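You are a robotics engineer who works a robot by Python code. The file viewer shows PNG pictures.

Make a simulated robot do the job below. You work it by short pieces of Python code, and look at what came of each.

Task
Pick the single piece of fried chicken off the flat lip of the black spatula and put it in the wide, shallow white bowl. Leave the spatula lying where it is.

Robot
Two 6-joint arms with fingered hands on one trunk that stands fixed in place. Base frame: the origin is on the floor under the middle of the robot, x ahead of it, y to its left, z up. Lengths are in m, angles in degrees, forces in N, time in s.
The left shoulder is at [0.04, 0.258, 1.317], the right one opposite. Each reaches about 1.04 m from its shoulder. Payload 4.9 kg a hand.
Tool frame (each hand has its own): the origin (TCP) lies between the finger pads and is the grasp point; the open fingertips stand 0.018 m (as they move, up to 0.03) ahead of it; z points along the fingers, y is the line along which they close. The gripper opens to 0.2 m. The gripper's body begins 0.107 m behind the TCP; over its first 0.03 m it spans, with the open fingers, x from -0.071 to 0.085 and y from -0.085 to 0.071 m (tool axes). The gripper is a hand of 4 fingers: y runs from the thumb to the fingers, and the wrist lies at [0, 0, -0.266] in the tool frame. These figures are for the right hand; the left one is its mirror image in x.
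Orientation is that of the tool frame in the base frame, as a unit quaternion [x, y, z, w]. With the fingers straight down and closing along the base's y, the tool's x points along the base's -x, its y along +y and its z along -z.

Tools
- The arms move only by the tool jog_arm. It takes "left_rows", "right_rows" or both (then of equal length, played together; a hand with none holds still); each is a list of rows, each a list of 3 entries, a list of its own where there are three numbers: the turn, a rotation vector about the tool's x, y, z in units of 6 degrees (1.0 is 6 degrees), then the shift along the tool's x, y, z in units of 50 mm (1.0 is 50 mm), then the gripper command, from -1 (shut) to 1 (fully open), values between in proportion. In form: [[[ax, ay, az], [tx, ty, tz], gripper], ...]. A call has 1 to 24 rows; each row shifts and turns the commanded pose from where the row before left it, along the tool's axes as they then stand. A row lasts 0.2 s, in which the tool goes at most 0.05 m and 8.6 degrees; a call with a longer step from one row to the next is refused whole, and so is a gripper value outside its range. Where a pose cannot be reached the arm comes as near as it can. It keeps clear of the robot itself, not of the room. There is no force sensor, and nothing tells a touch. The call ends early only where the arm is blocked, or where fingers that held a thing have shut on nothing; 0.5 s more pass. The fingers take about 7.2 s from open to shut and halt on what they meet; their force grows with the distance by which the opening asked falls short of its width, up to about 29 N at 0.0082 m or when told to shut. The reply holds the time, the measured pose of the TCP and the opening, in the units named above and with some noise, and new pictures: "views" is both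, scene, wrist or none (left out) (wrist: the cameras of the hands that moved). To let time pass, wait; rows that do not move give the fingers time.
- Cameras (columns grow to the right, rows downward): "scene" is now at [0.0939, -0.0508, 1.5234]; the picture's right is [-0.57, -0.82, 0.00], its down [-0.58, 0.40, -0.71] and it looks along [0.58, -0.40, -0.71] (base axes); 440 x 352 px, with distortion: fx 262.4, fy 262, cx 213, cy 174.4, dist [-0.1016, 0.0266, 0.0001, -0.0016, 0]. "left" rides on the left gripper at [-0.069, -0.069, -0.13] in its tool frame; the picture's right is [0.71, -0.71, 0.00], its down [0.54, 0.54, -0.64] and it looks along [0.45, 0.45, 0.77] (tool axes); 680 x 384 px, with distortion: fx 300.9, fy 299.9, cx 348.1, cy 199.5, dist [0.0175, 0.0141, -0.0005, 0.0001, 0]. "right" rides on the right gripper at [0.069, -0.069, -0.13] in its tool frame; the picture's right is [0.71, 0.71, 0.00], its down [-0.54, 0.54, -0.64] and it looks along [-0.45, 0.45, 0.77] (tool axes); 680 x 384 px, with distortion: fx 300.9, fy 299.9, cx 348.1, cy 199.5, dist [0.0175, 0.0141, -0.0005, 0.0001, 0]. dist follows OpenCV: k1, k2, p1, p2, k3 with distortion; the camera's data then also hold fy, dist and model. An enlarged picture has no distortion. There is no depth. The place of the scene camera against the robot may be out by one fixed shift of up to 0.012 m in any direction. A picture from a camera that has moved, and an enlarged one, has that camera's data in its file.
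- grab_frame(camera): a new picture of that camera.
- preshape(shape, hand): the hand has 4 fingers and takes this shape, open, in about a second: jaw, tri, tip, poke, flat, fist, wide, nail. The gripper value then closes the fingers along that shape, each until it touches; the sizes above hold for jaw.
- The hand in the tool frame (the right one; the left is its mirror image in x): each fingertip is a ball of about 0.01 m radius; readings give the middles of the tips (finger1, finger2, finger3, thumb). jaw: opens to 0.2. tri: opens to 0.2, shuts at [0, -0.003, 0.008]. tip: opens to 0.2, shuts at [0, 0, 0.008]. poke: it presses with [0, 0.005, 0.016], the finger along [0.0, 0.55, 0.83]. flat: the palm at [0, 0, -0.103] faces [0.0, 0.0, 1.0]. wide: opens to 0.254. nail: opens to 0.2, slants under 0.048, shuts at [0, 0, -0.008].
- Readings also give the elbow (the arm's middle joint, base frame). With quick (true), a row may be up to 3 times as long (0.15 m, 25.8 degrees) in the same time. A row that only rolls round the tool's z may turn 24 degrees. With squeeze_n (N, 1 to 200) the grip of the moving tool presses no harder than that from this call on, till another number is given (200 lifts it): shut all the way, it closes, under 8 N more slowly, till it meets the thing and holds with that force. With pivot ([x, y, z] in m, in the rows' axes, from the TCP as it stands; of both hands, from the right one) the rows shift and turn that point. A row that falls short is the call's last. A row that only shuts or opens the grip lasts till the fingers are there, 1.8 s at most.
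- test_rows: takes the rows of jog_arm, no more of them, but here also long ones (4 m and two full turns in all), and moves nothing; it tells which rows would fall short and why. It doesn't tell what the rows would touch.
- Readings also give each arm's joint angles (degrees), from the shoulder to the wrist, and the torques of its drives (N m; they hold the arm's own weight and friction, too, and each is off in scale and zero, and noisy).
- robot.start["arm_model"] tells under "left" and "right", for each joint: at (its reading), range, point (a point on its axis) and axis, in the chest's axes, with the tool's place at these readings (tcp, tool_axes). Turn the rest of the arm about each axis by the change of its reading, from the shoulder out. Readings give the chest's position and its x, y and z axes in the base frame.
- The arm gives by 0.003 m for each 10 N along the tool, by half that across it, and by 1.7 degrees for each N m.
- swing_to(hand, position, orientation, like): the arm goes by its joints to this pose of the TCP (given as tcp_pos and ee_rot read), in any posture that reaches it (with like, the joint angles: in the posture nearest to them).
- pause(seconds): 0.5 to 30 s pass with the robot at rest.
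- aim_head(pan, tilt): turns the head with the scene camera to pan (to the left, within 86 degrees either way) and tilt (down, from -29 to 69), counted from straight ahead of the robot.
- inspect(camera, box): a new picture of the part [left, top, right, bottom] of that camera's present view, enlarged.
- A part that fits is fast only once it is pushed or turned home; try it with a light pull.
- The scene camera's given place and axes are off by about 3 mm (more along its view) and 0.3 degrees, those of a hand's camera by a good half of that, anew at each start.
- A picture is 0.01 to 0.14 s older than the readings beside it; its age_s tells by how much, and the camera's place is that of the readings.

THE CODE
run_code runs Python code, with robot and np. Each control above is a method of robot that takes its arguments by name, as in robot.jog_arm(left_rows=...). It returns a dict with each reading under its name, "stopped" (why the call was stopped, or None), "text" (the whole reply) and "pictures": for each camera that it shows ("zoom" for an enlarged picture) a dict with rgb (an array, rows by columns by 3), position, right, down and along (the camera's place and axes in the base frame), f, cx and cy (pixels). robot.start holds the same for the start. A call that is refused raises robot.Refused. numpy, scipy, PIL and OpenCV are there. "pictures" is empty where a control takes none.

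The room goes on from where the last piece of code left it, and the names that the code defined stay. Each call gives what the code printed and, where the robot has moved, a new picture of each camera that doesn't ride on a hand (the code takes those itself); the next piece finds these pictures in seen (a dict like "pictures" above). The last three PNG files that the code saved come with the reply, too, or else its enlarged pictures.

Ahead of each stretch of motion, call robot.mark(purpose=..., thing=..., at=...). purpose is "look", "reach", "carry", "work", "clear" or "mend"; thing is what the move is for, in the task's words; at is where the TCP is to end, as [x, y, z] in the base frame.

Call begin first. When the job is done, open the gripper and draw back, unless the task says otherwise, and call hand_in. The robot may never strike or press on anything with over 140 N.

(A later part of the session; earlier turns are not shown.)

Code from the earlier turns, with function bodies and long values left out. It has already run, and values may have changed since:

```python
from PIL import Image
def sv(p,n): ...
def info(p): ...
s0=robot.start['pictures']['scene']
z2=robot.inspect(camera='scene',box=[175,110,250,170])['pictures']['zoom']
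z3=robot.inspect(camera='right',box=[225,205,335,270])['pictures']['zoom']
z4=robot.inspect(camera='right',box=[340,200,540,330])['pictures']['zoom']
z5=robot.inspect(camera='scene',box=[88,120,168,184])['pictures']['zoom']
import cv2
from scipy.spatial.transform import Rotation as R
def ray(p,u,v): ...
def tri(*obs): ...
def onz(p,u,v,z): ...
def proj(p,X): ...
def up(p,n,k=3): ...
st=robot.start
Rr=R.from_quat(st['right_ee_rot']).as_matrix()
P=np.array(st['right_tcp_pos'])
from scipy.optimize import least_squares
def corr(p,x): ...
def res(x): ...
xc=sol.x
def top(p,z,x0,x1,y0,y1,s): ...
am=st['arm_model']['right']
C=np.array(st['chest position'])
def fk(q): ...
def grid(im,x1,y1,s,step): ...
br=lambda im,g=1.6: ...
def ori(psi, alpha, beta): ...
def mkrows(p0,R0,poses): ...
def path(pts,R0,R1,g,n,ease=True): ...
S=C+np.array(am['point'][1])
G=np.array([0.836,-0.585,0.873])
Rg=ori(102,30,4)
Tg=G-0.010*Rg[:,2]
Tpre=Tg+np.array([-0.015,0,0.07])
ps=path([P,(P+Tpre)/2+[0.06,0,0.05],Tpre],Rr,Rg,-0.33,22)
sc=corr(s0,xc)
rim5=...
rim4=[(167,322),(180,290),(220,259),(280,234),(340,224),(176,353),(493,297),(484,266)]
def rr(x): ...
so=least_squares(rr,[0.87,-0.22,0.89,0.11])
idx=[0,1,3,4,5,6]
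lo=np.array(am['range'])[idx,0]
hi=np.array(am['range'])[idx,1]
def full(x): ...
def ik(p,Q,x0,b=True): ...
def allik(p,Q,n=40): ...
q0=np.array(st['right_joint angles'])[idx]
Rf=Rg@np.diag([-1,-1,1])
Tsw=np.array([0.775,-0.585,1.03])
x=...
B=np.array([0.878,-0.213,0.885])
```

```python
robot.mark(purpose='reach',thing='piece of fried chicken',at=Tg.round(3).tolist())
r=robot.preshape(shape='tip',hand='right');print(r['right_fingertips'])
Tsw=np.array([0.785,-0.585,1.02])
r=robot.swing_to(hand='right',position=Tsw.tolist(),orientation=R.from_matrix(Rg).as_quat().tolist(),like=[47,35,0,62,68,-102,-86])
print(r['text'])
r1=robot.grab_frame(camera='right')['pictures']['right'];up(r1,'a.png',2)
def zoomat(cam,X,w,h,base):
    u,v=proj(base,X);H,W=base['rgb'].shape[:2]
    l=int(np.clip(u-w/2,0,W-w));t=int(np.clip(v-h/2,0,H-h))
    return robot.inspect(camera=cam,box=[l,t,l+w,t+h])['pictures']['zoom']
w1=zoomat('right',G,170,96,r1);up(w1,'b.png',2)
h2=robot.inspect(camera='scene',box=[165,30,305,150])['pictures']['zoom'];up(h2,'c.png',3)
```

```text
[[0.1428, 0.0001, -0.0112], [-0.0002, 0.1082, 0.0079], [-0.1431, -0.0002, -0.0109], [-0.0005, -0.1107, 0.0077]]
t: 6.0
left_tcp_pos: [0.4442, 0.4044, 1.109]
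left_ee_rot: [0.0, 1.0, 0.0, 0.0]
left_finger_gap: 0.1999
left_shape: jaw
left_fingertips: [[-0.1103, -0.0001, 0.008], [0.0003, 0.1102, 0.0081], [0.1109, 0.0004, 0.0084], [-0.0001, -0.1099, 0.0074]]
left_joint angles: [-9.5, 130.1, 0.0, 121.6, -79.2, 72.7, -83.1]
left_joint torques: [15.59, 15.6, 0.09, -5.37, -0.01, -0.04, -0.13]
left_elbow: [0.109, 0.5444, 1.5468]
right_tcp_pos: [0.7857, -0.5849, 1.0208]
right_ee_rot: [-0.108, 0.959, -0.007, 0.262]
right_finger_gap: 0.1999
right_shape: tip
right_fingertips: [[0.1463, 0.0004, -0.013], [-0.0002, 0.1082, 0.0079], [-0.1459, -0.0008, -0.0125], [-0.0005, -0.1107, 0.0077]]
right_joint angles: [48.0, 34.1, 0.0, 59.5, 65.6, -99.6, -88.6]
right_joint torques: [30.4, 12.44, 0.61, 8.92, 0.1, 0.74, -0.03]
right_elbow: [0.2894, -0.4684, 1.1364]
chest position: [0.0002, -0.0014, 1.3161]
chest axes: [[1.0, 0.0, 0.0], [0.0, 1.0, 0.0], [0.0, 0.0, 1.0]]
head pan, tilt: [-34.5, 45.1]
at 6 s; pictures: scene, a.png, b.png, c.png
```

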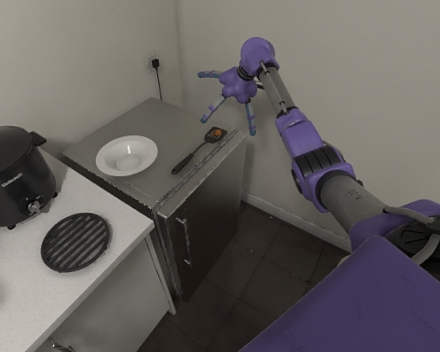

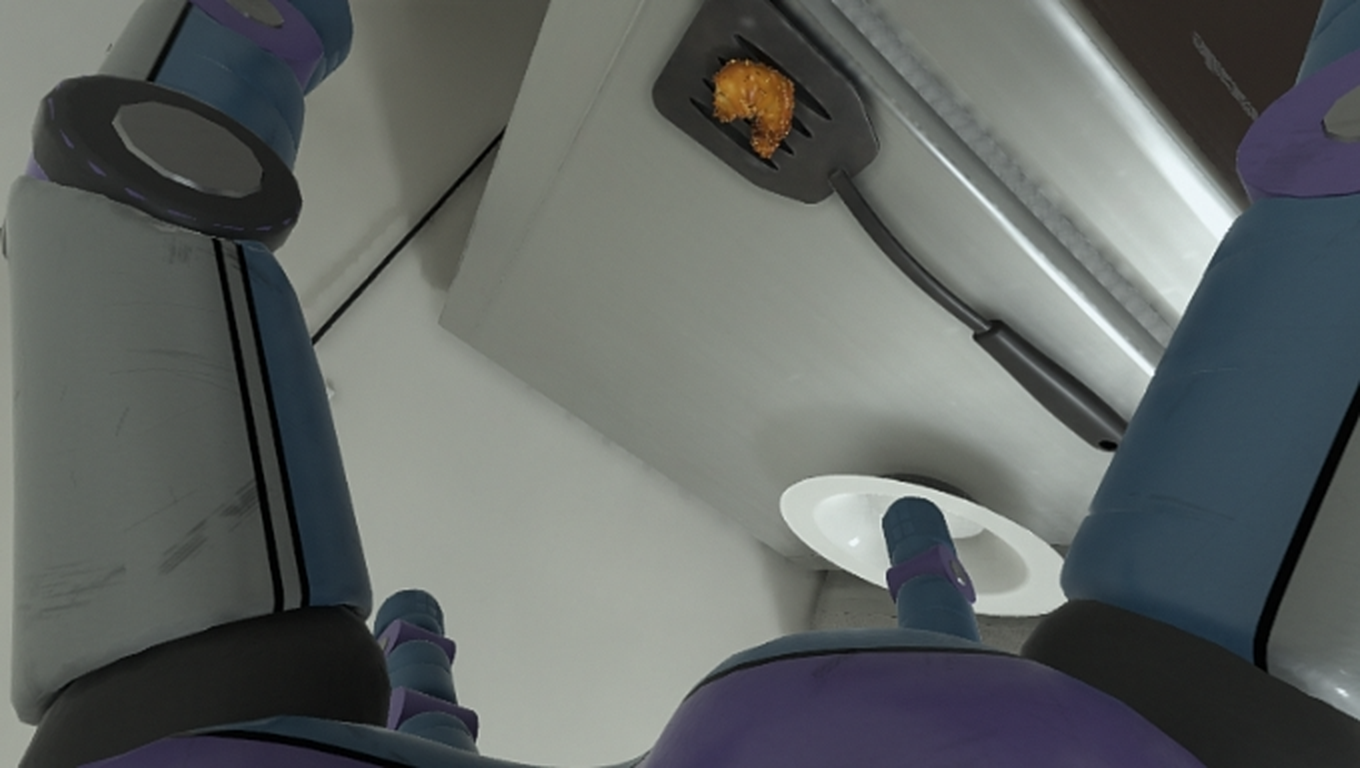

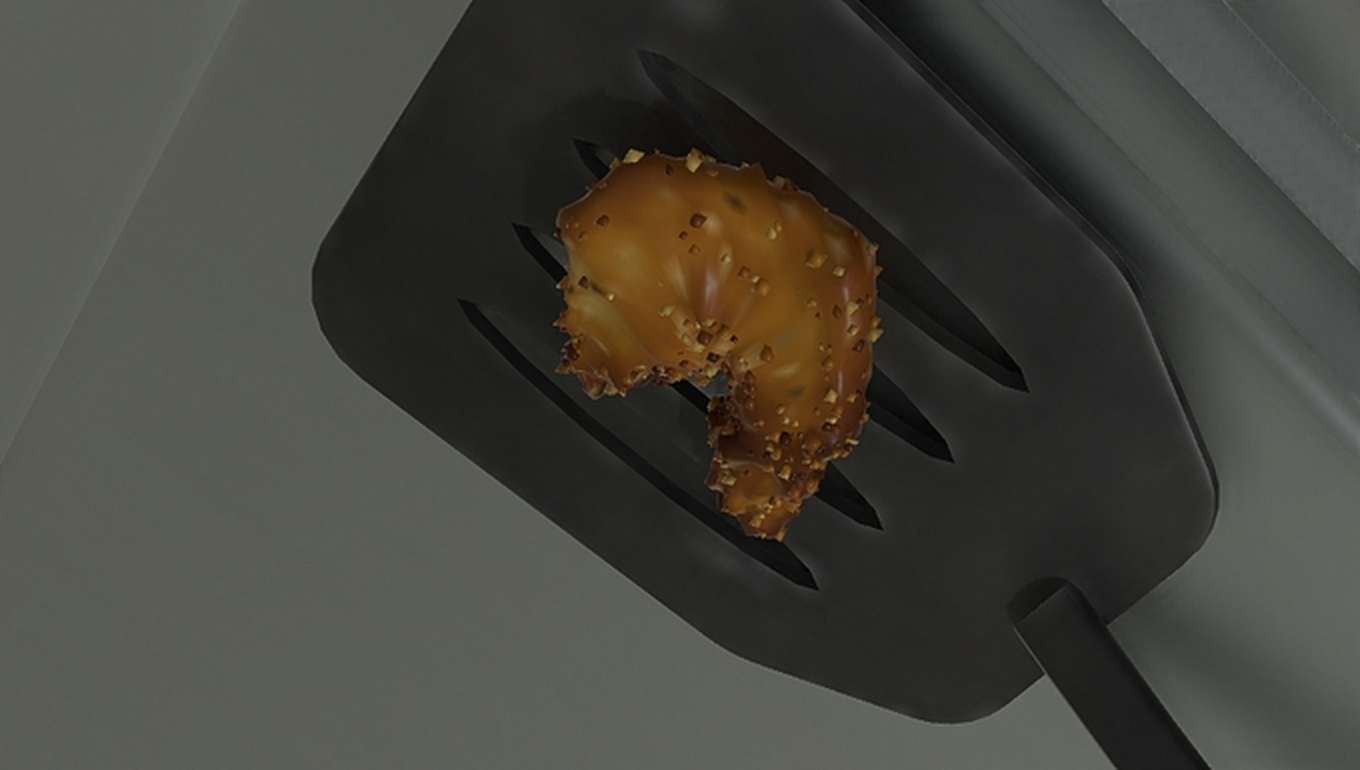

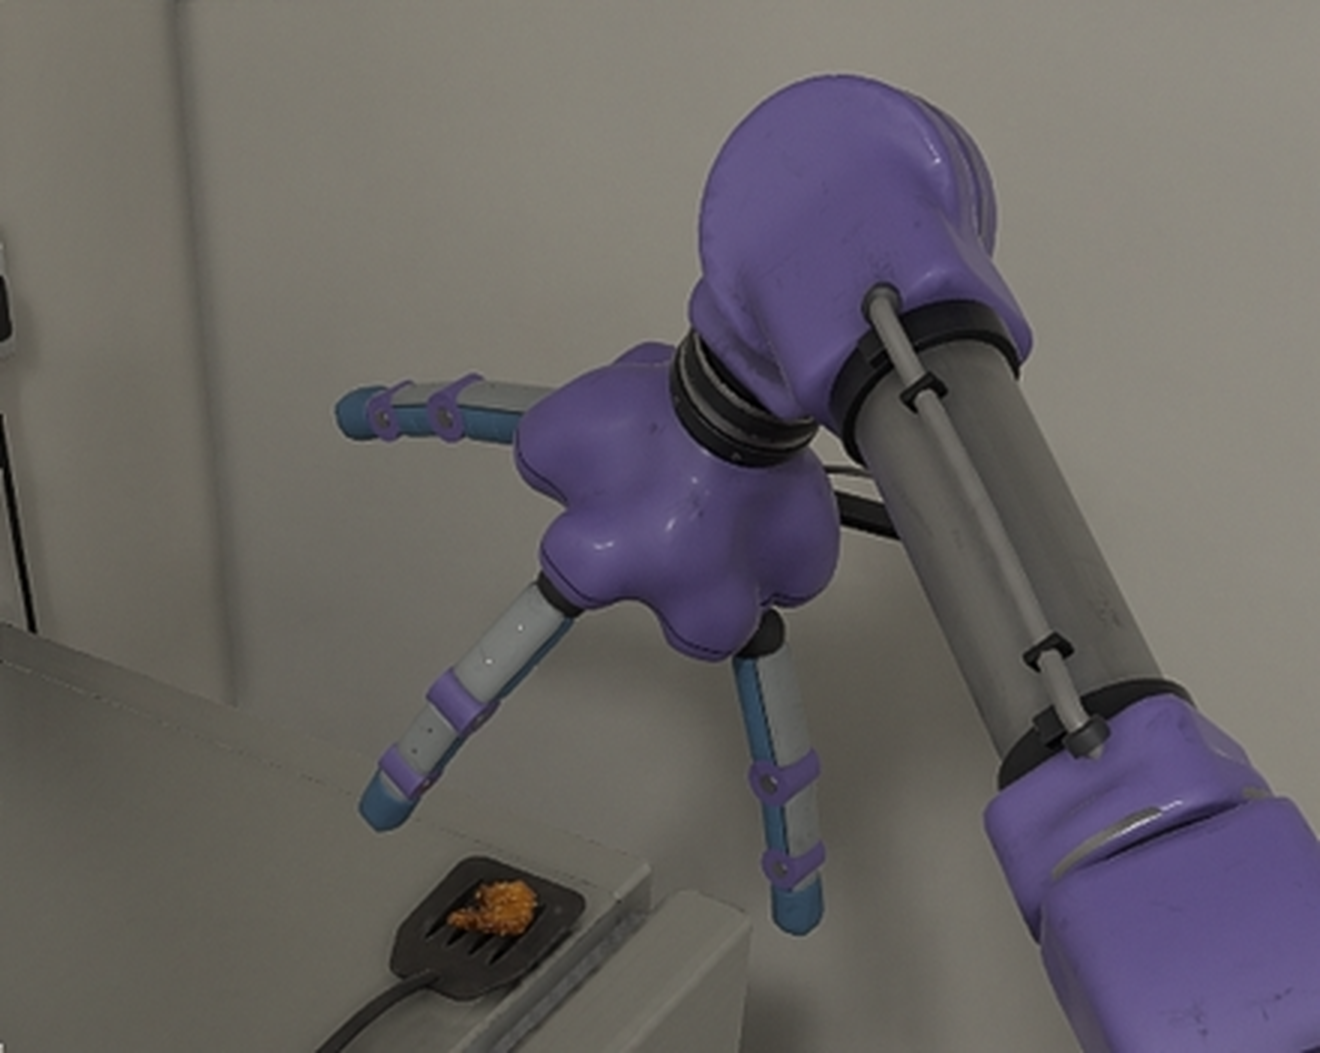

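```python
h=lambda p,u,v,k=2:(p,u/k-.5,v/k-.5)
z2c=corr(z2,xc)
sl=[((586,463),(743,484),(819,590)),((628,481),(732,430),(883,530)),((674,500),(719,373),(954,463)),((721,517),(705,316),(1029,392)),((836,391),(347,344),(638,49)),((708,340),(399,513),(457,297))]
for a,b,c in sl: print(tri(h(z2c,*a,3),h(z3,*b),h(w1,*c)),tri(h(z3,*b),h(w1,*c)))
print('chicken features')
for nm,b,c in [('darkspot',(443,376),(735,203)),('crumb',(432,400),(698,220)),('edgecrumb',(408,372),(694,160)),('edge2',(376,397),(633,157)),('left crumb',(585,366),(877,335)),('tip',(665,487),(780,537)),('c',(517,437),(766,353)),('far',(463,511),(558,370)),('spot2',(565,421),(796,392)),('dk',(420,467),(592,286))]:
    print(nm,tri(h(z3,*b),h(w1,*c)))
a=grid(br(top(w1,0.870,0.79,0.88,-0.63,-0.54,0.0001)),0.88,-0.54,0.0001,0.01)
Image.fromarray(a).save('a.png');print(w1['position'])
Image.fromarray(cv2.resize(br(z3['rgb'][150:270,170:350]),None,fx=7,fy=7,interpolation=cv2.INTER_CUBIC)).save('b.png')
```

```text
(array([ 0.845 , -0.5492,  0.858 ]), [np.float64(0.0002), np.float64(0.0008), np.float64(0.0009)]) (array([ 0.8456, -0.5489,  0.8573]), [np.float64(0.0008), np.float64(0.0008)])
(array([ 0.8335, -0.5536,  0.8578]), [np.float64(0.0003), np.float64(0.0008), np.float64(0.0009)]) (array([ 0.834 , -0.5534,  0.8569]), [np.float64(0.0008), np.float64(0.0008)])
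(array([ 0.8212, -0.5585,  0.8578]), [np.float64(0.0002), np.float64(0.0009), np.float64(0.0008)]) (array([ 0.8219, -0.5581,  0.8568]), [np.float64(0.0008), np.float64(0.0008)])
(array([ 0.8088, -0.5634,  0.8583]), [np.float64(0.0003), np.float64(0.001), np.float64(0.0008)]) (array([ 0.8098, -0.563 ,  0.857 ]), [np.float64(0.0008), np.float64(0.0008)])
(array([ 0.8305, -0.6135,  0.8612]), [np.float64(0.0004), np.float64(0.0008), np.float64(0.0011)]) (array([ 0.8303, -0.6136,  0.8612]), [np.float64(0.0009), np.float64(0.0009)])
(array([ 0.8661, -0.5998,  0.8617]), [np.float64(0.0002), np.float64(0.001), np.float64(0.0009)]) (array([ 0.8664, -0.5997,  0.8615]), [np.float64(0.001), np.float64(0.001)])
chicken features
darkspot (array([ 0.8238, -0.5982,  0.8687]), [np.float64(0.0008), np.float64(0.0008)])
crumb (array([ 0.8273, -0.5989,  0.8707]), [np.float64(0.0008), np.float64(0.0008)])
edgecrumb (array([ 0.8266, -0.6034,  0.8671]), [np.float64(0.0007), np.float64(0.0007)])
edge2 (array([ 0.8314, -0.6069,  0.8693]), [np.float64(0.0007), np.float64(0.0007)])
left crumb (array([ 0.8184, -0.5783,  0.8649]), [np.float64(0.0008), np.float64(0.0008)])
tip (array([ 0.8409, -0.5611,  0.8656]), [np.float64(0.0007), np.float64(0.0007)])
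c (array([ 0.8241, -0.5854,  0.8764]), [np.float64(0.001), np.float64(0.001)])
far (array([ 0.854 , -0.59  ,  0.8685]), [np.float64(0.0008), np.float64(0.0008)])
spot2 (array([ 0.8266, -0.5785,  0.87  ]), [np.float64(0.0002), np.float64(0.0002)])
dk (array([ 0.8417, -0.5979,  0.872 ]), [np.float64(0.0007), np.float64(0.0007)])
[ 0.6757 -0.6726  1.1023]
at 6 s; pictures: a.png, b.png
```

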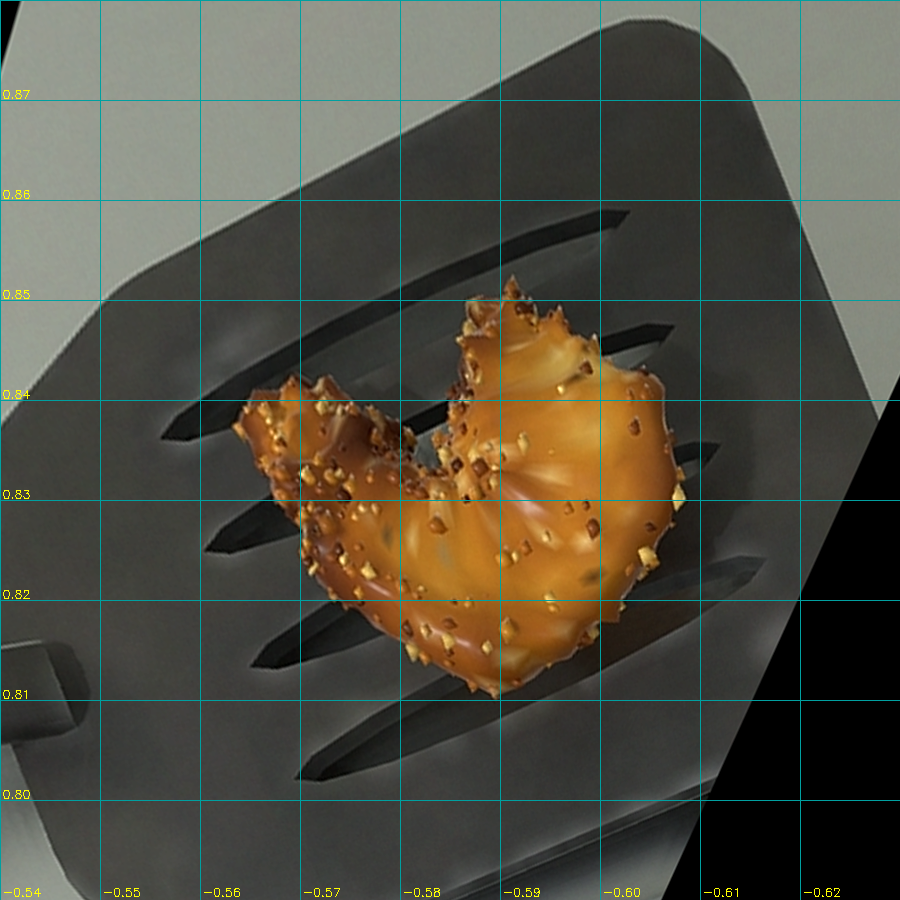

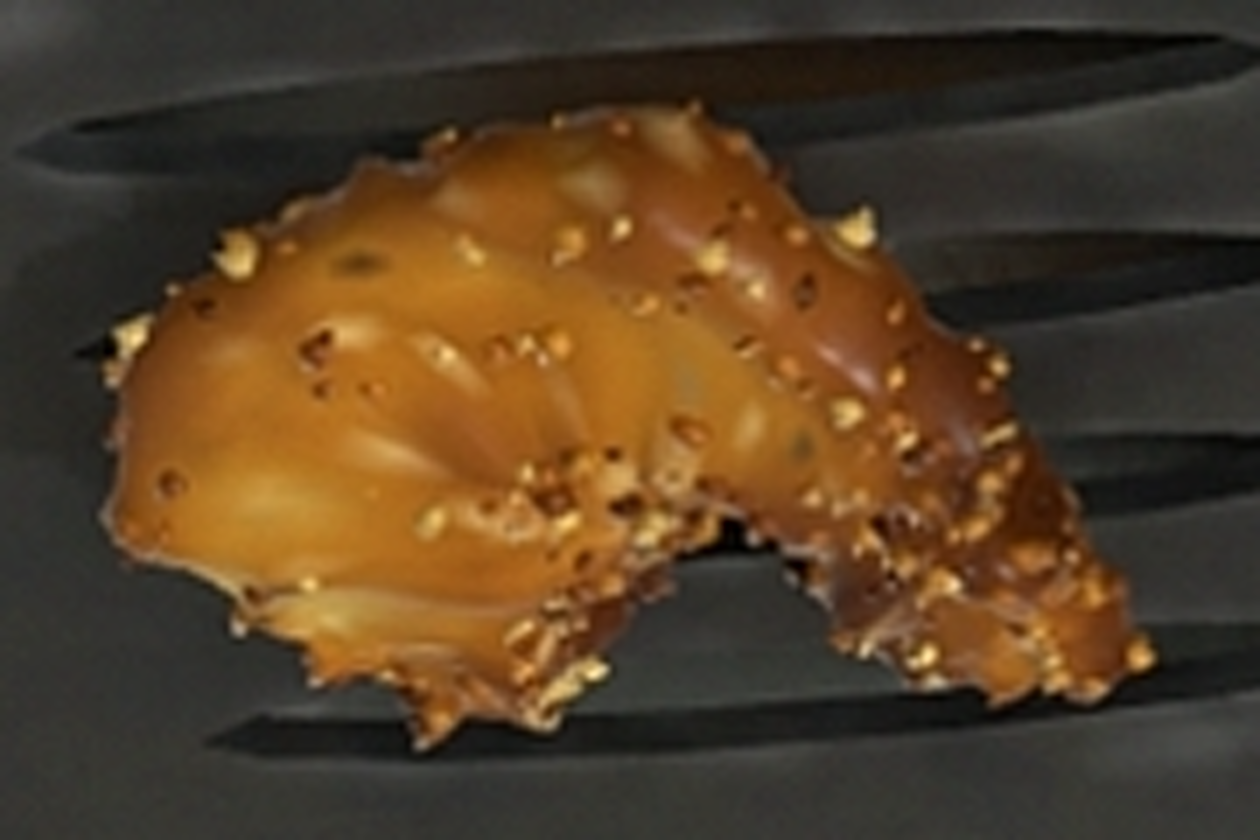

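```python
cs=[((357,263),(735,203)),((317,348),(698,220)),((172,484),(602,221)),((469,250),(774,231)),((568,240),(816,258)),((712,257),(853,305)),((688,430),(766,353)),((847,411),(831,397)),((430,520),(665,311)),((940,581),(786,472)),((922,656),(727,479)),((993,362),(851,444)),((559,343),(761,287))]
for a,b in cs: print(tri((z3,170+a[0]/7-.5,150+a[1]/7-.5),h(w1,*b)))
G=np.array([0.8328,-0.587,0.8705]);Tg=G-0.010*Rg[:,2]
T1=Tg+np.array([-0.003,0,0.025])
rows=mkrows(Tsw,Rg,path([Tsw,T1+[-0.008,0,0.05],T1],Rg,Rg,-0.38,24))
t=robot.test_rows(right_rows=rows)['text'];print(t)
def show(r):
    Q=R.from_quat(r['right_ee_rot']).as_matrix();p=np.array(r['right_tcp_pos'])
    print(r['stopped'],r['t'],p,r['right_ee_rot'],'gap',r['right_finger_gap'],r['right_fingertips'],r['right_joint angles'],r['right_joint torques'])
    print([(p+Q@np.array(t)).round(4) for t in r['right_fingertips']])
if 'fall short' not in t:
    r=robot.jog_arm(right_rows=rows);show(r);print(T1)
    r2=robot.grab_frame(camera='right')['pictures']['right'];up(r2,'a.png',2)
    w2=zoomat('right',G+[0,0,0.01],300,170,r2);up(w2,'b.png',2)
    h3=robot.inspect(camera='scene',box=[180,100,270,175])['pictures']['zoom'];up(h3,'c.png',3)
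```

```text
(array([ 0.8236, -0.5983,  0.8688]), [np.float64(0.0007), np.float64(0.0007)])
(array([ 0.8271, -0.599 ,  0.8709]), [np.float64(0.0007), np.float64(0.0007)])
(array([ 0.8365, -0.6035,  0.8722]), [np.float64(0.0008), np.float64(0.0008)])
(array([ 0.8213, -0.594 ,  0.8685]), [np.float64(0.0007), np.float64(0.0007)])
(array([ 0.8177, -0.5901,  0.8698]), [np.float64(0.0008), np.float64(0.0008)])
(array([ 0.8164, -0.5841,  0.8699]), [np.float64(0.0009), np.float64(0.0009)])
(array([ 0.8285, -0.5829,  0.8694]), [np.float64(0.0008), np.float64(0.0008)])
(array([ 0.8227, -0.5767,  0.8713]), [np.float64(0.0007), np.float64(0.0007)])
(array([ 0.8351, -0.5924,  0.8721]), [np.float64(0.0007), np.float64(0.0007)])
(array([ 0.832 , -0.5707,  0.8715]), [np.float64(0.0007), np.float64(0.0007)])
(array([ 0.8425, -0.5703,  0.867 ]), [np.float64(0.0008), np.float64(0.0008)])
(array([ 0.8253, -0.5701,  0.866 ]), [np.float64(0.0008), np.float64(0.0008)])
(array([ 0.8258, -0.5893,  0.8686]), [np.float64(0.0008), np.float64(0.0008)])
every row is in reach
right fingertips at the last pose, as now bent (base frame): [[0.696, -0.619, 0.842], [0.806, -0.481, 0.89], [0.941, -0.557, 0.988], [0.852, -0.694, 0.905]]
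None 13.3 [ 0.8243 -0.5867  0.9033] [-0.108, 0.959, -0.007, 0.262] gap 0.0628 [[0.1463, 0.0004, -0.013], [-0.0007, 0.0408, 0.0072], [-0.1459, -0.0008, -0.0125], [-0.0001, -0.0416, 0.0082]] [54.5, 28.1, 0.0, 34.0, 52.6, -76.9, -107.3] [33.71, 10.72, 0.27, 9.01, 0.34, 0.77, 0.01]
[array([ 0.6949, -0.6177,  0.8412]), array([ 0.8202, -0.5464,  0.8946]), array([ 0.9406, -0.5573,  0.9872]), array([ 0.837 , -0.627 ,  0.8992])]
[ 0.82478366 -0.58744865  0.90413916]
at 13 s; pictures: scene, a.png, b.png, c.png
```

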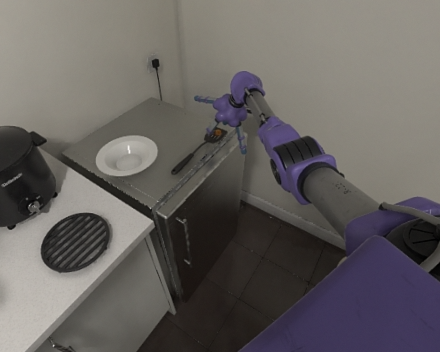

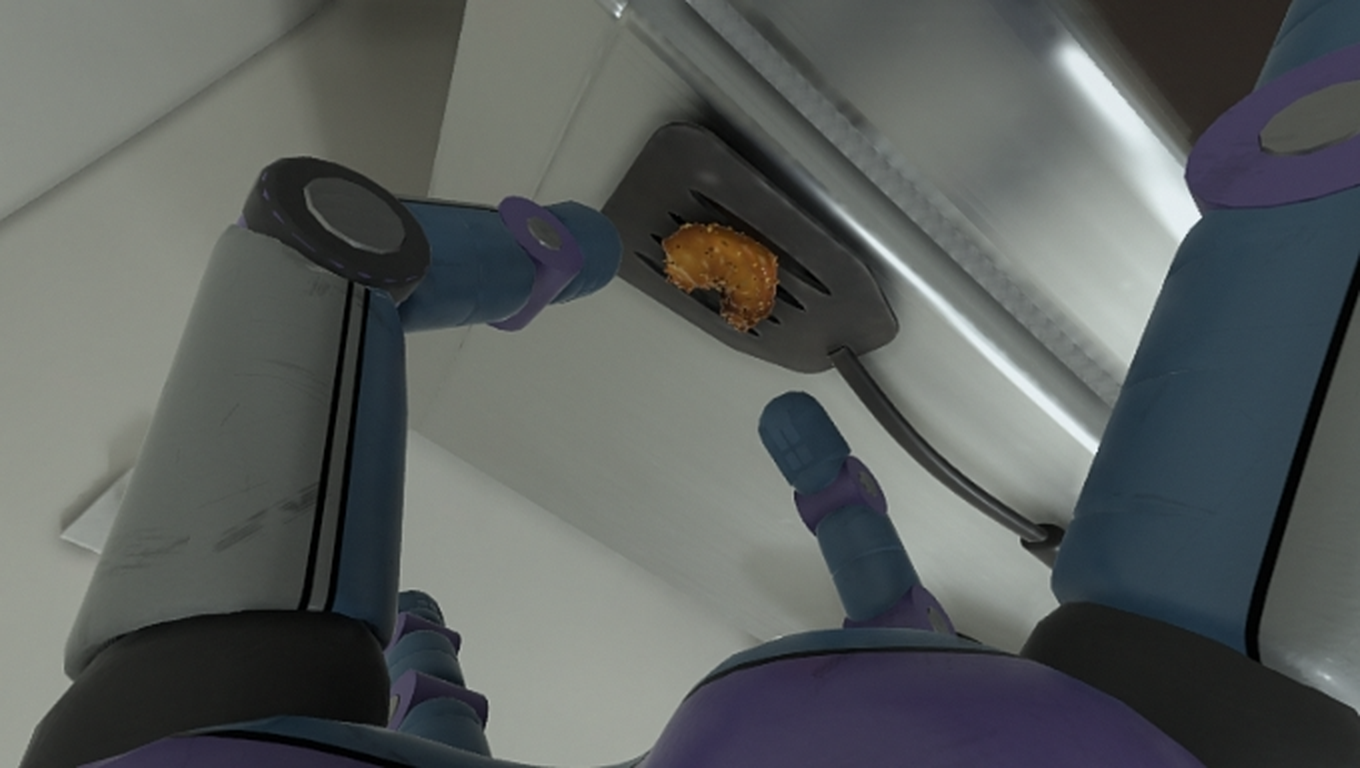

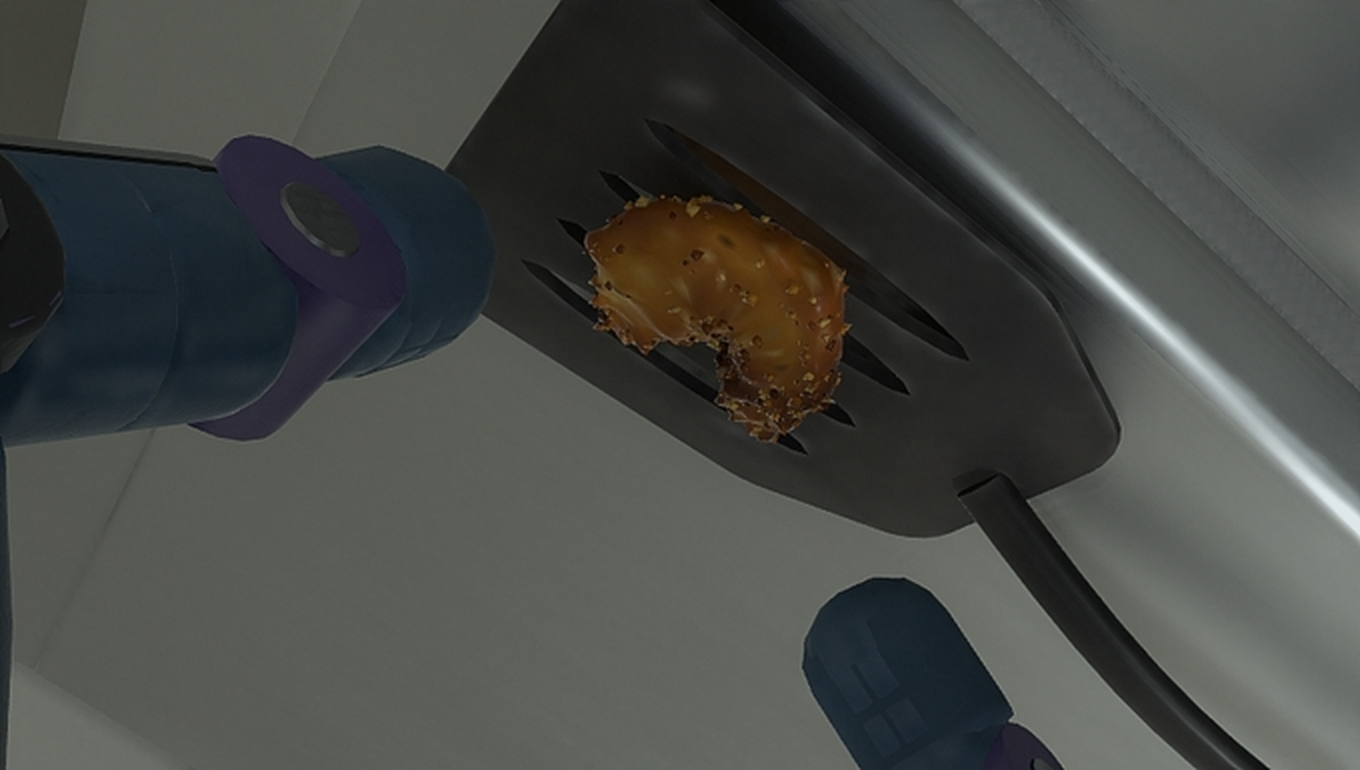

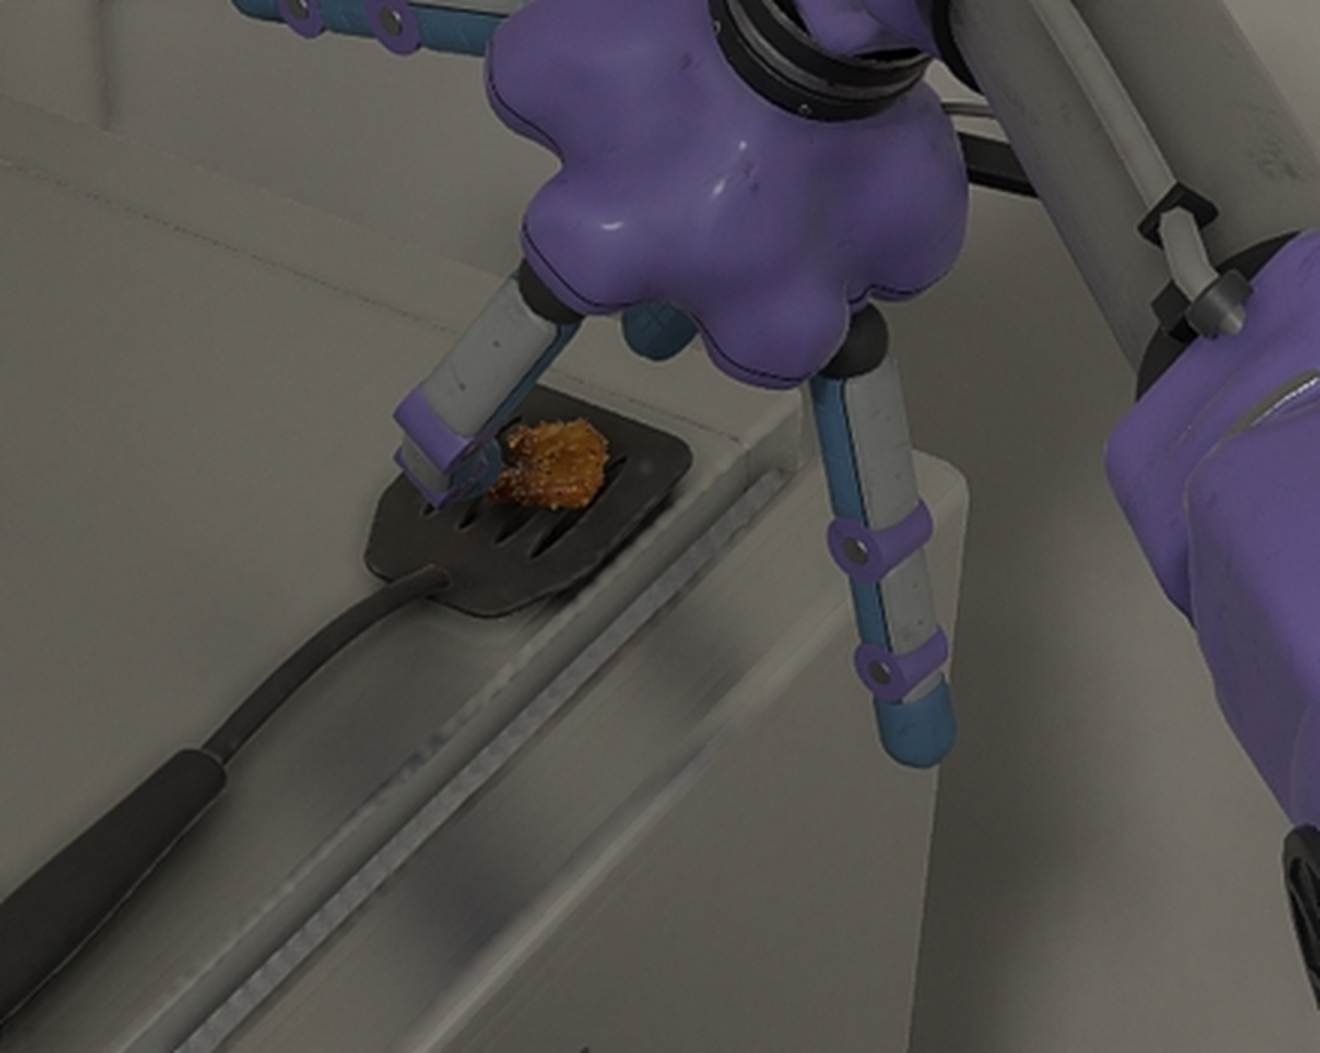

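```python
s2=[(808,454),(856,427),(910,395),(969,360),(645,118),(521,260)]
for (a,b,c),d in zip(sl,s2): print(tri(h(z2c,*a,3),h(z3,*b),h(w1,*c),h(w2,*d)),tri(h(w1,*c),h(w2,*d)))
for c,d in [((735,203),(727,241)),((698,220),(695,256)),((602,221),(619,250)),((877,335),(846,328))]:print(tri(h(w1,*c),h(w2,*d)))
Q=R.from_quat(r['right_ee_rot']).as_matrix();p=np.array(r['right_tcp_pos'])
im=cv2.resize(br(w2['rgb']),None,fx=2,fy=2,interpolation=cv2.INTER_CUBIC)
def ball(im,pic,X,col,rad=0.01,k=2):
    d=X-pic['position'];d/=np.linalg.norm(d);e1=np.cross(d,[0,0,1]);e1/=np.linalg.norm(e1);e2=np.cross(d,e1)
    pts=np.array([(proj(pic,X+rad*(np.cos(a)*e1+np.sin(a)*e2))+.5)*k for a in np.linspace(0,2*np.pi,40)]).astype('i4')
    cv2.polylines(im,[pts],True,col,1)
for i in(1,3):ball(im,w2,p+Q@np.array(r['right_fingertips'][i]),(255,0,0))
for s in(1,-1):ball(im,w2,G+s*0.029*Rg[:,1],(0,255,0));ball(im,w2,G+s*0.029*Rg[:,1],(0,255,0),0.0005)
Image.fromarray(im).save('a.png')
```

```text
(array([ 0.8454, -0.5493,  0.8575]), [np.float64(0.0004), np.float64(0.0011), np.float64(0.0006), np.float64(0.0006)]) (array([ 0.8454, -0.5494,  0.8568]), [np.float64(0.0002), np.float64(0.0002)])
(array([ 0.8338, -0.5538,  0.8573]), [np.float64(0.0005), np.float64(0.001), np.float64(0.0007), np.float64(0.0005)]) (array([ 0.8334, -0.5542,  0.857 ]), [np.float64(0.0002), np.float64(0.0002)])
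(array([ 0.8216, -0.5586,  0.8572]), [np.float64(0.0004), np.float64(0.0011), np.float64(0.0006), np.float64(0.0005)]) (array([ 0.8213, -0.559 ,  0.8569]), [np.float64(0.0002), np.float64(0.0002)])
(array([ 0.8094, -0.5636,  0.8576]), [np.float64(0.0005), np.float64(0.0012), np.float64(0.0005), np.float64(0.0006)]) (array([ 0.8095, -0.5637,  0.8568]), [np.float64(0.0002), np.float64(0.0002)])
(array([ 0.8307, -0.6137,  0.8609]), [np.float64(0.0005), np.float64(0.0009), np.float64(0.001), np.float64(0.0003)]) (array([ 0.8286, -0.6148,  0.8628]), [np.float64(0.0001), np.float64(0.0001)])
(array([ 0.8662, -0.5998,  0.8615]), [np.float64(0.0001), np.float64(0.0011), np.float64(0.0008), np.float64(0.0002)]) (array([ 0.8643, -0.6009,  0.863 ]), [np.float64(0.0001), np.float64(0.0001)])
(array([ 0.8231, -0.599 ,  0.8689]), [np.float64(0.0001), np.float64(0.0001)])
(array([ 0.8257, -0.6002,  0.8723]), [np.float64(0.0002), np.float64(0.0002)])
(array([ 0.835 , -0.6045,  0.8735]), [np.float64(0.0001), np.float64(0.0001)])
(array([ 0.818 , -0.5791,  0.8648]), [np.float64(0.0002), np.float64(0.0002)])
at 13 s; pictures: a.png
```

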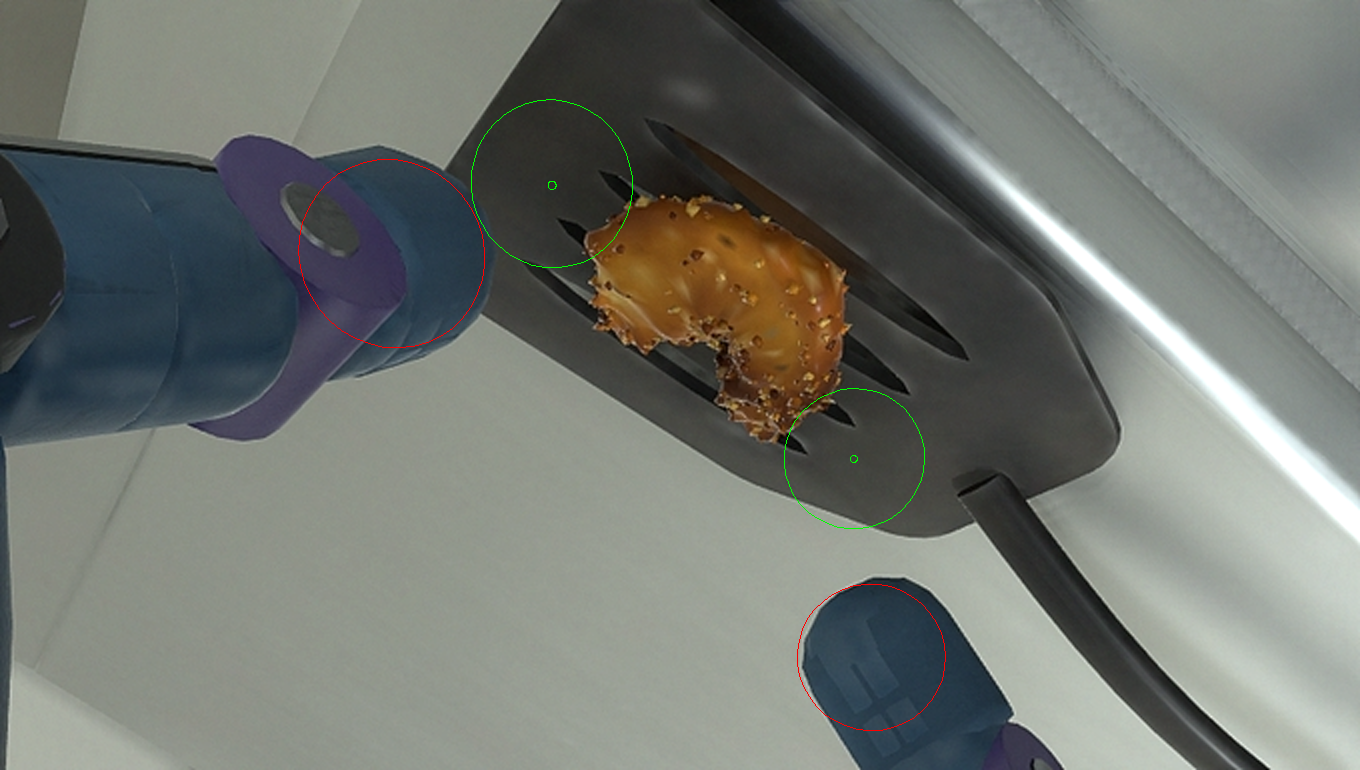

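```python
Rg2=ori(102,30,5)
G=np.array([0.8328,-0.5875,0.8708]);Tg=G-0.0078*Rg2[:,2]
rows=mkrows(T1,Rg,path([T1,Tg],Rg,Rg2,-0.47,7))
t=robot.test_rows(right_rows=rows)['text'];print(t)
if 'fall short' not in t:
    r=robot.jog_arm(right_rows=rows);show(r);print(Tg)
    if r['stopped'] is None and np.linalg.norm(np.array(r['right_tcp_pos'])-Tg)<0.002:
        r=robot.jog_arm(right_rows=[[[0,0,0],[0,0,0],-1]],squeeze_n=5);show(r)
    r3=robot.grab_frame(camera='right')['pictures']['right'];up(r3,'a.png',2)
    w3=zoomat('right',G,240,136,r3);up(w3,'b.png',2)
    h3=robot.inspect(camera='scene',box=[180,100,270,175])['pictures']['zoom'];up(h3,'c.png',3)
```

```text
every row is in reach
right fingertips at the last pose, as now bent (base frame): [[0.7, -0.62, 0.816], [0.825, -0.547, 0.867], [0.945, -0.555, 0.961], [0.842, -0.627, 0.874]]
None 15.1 [ 0.8276 -0.5884  0.8788] [-0.111, 0.959, -0.013, 0.262] gap 0.0537 [[0.1458, 0.0001, -0.0131], [-0.0008, 0.0365, 0.0071], [-0.1459, -0.0008, -0.0125], [-0.0004, -0.0364, 0.0084]] [56.9, 27.1, 0.0, 26.5, 49.8, -70.7, -112.4] [33.76, 10.14, 0.65, 9.71, 0.37, 0.68, 0.1]
[array([ 0.6988, -0.6207,  0.8173]), array([ 0.8243, -0.5524,  0.87  ]), array([ 0.9437, -0.5576,  0.9625]), array([ 0.8397, -0.6235,  0.8748])]
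[ 0.82886282 -0.58773498  0.87752929]
None 16.8 [ 0.8278 -0.5882  0.8799] [-0.111, 0.959, -0.014, 0.262] gap 0.0282 [[0.1366, -0.0002, -0.0069], [0.0003, 0.018, 0.0064], [-0.1364, -0.0008, -0.0061], [-0.0003, -0.0197, 0.005]] [56.9, 27.1, 0.0, 26.6, 49.8, -70.7, -112.3] [32.6, 10.02, 0.59, 9.28, 0.4, 0.6, 0.08]
[array([ 0.7099, -0.6187,  0.8177]), array([ 0.8271, -0.5705,  0.8727]), array([ 0.9392, -0.5592,  0.9533]), array([ 0.8346, -0.6072,  0.8774])]
at 17 s; pictures: scene, a.png, b.png, c.png
```

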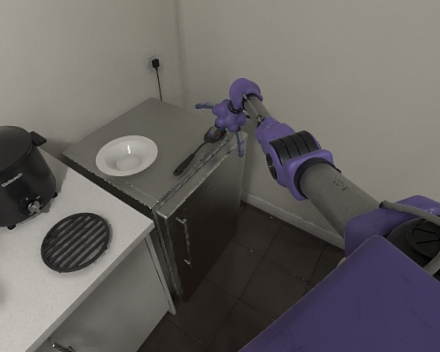

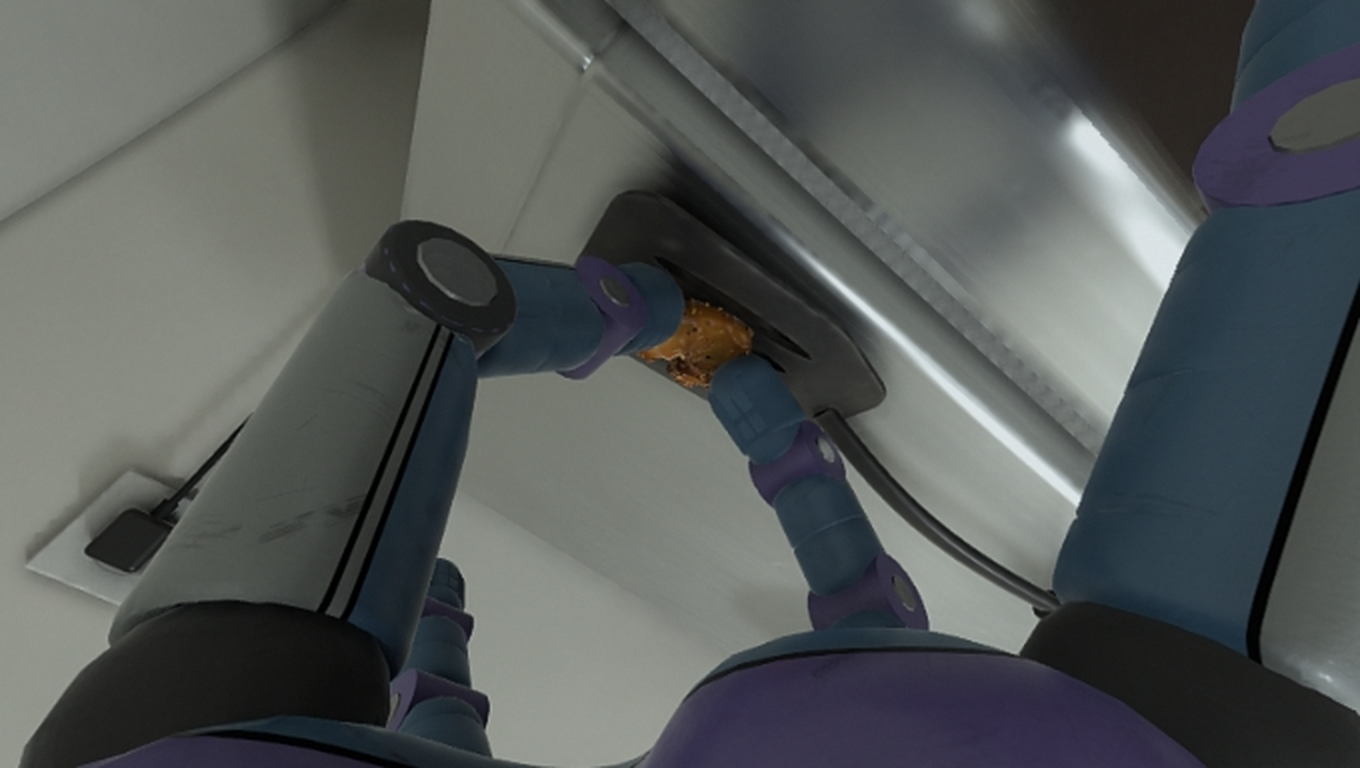

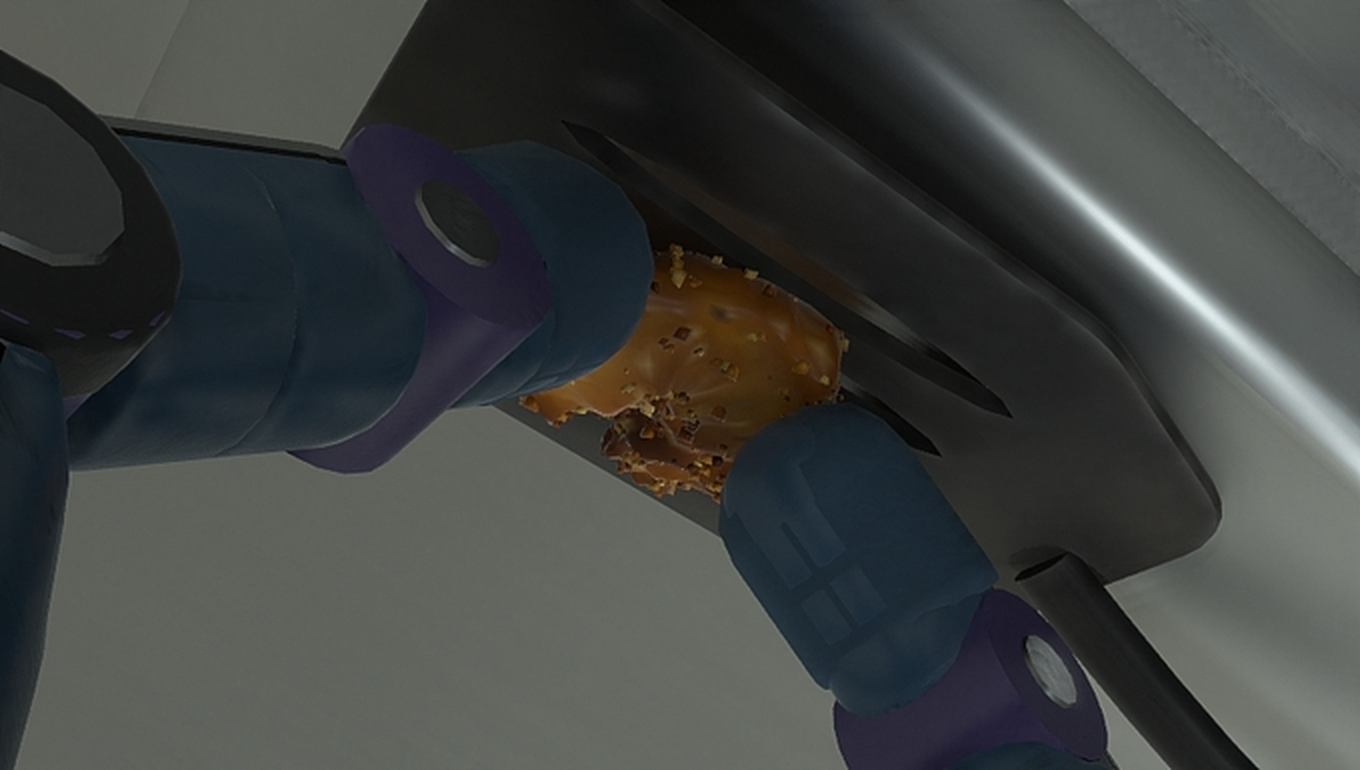

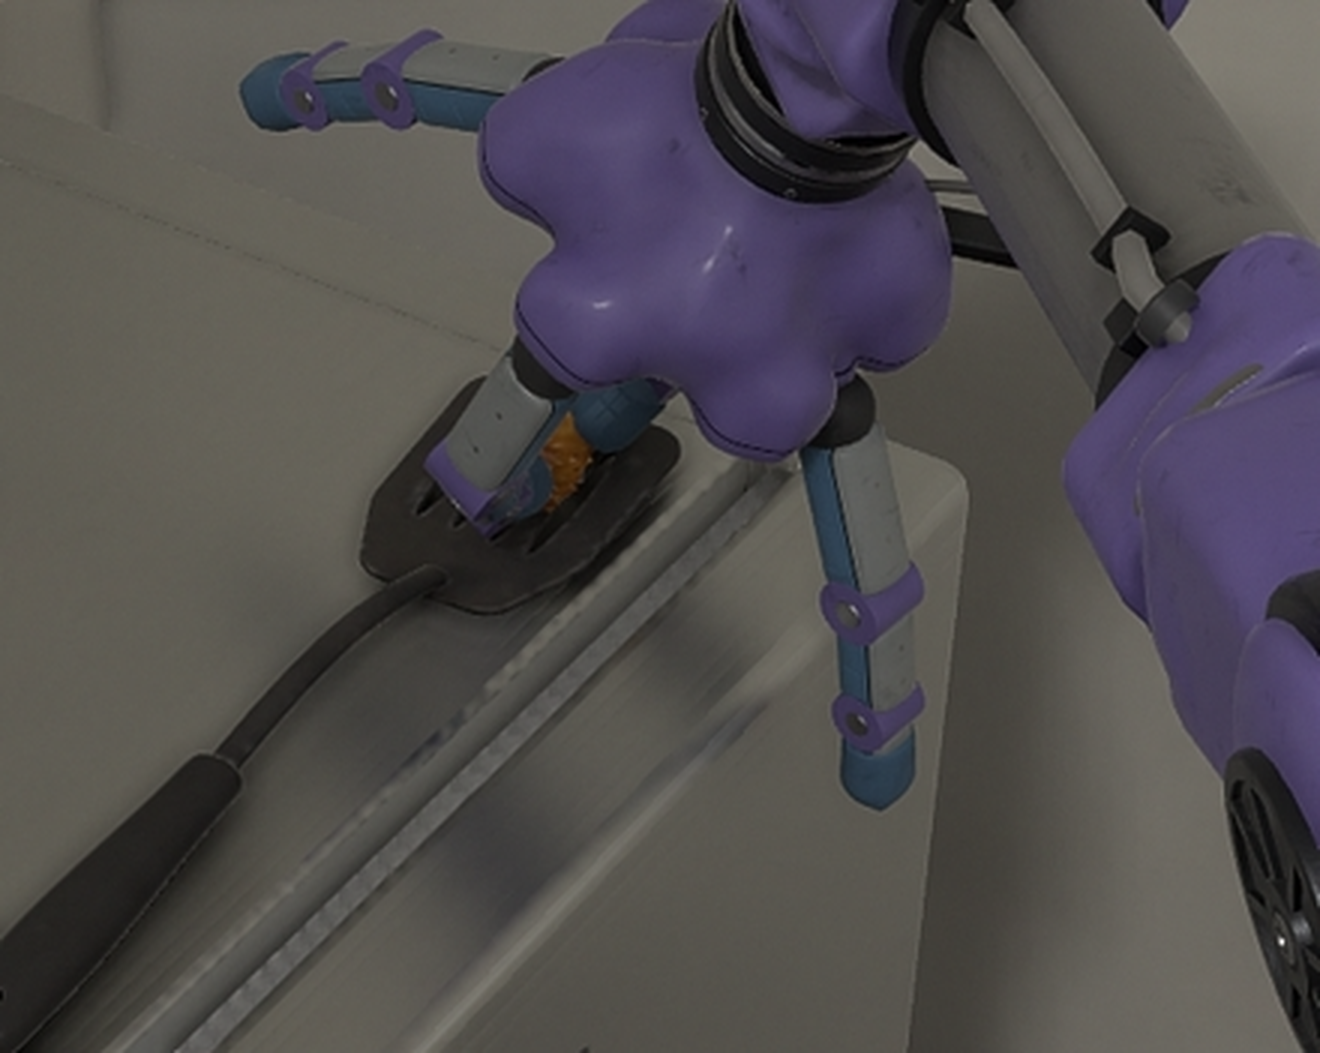

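```python
g=robot.grab_frame(camera='right');print(g['text'])
r3b=g['pictures']['right']
w4=zoomat('right',G,130,74,r3b);Image.fromarray(cv2.resize(br(w4['rgb'],2),None,fx=2,fy=2,interpolation=cv2.INTER_CUBIC)).save('a.png')
im=cv2.resize(br(w3['rgb'],2),None,fx=2,fy=2,interpolation=cv2.INTER_CUBIC)
for X in [(0.8094,-0.5636,0.8570),(0.8216,-0.5586,0.8570),(0.8300,-0.6140,0.8617)]:ball(im,w3,np.array(X),(0,255,0),0.0005)
for X in [(0.8231,-0.599,0.8689),(0.8265,-0.5995,0.8715),(0.8409,-0.5611,0.8656),(0.832,-0.5707,0.8715),(0.8425,-0.5703,0.867),(0.854,-0.59,0.8685),(0.8285,-0.5829,0.8694)]:ball(im,w3,np.array(X),(0,255,255),0.0005)
Q=R.from_quat(r['right_ee_rot']).as_matrix();p=np.array(r['right_tcp_pos'])
for i in(1,3):ball(im,w3,p+Q@np.array(r['right_fingertips'][i]),(255,0,0))
Image.fromarray(im).save('b.png')
h4=robot.inspect(camera='scene',box=[175,110,250,170])['pictures']['zoom'];up(h4,'c.png',3)
```

```text
taken
at 17 s; pictures: a.png, b.png, c.png
```

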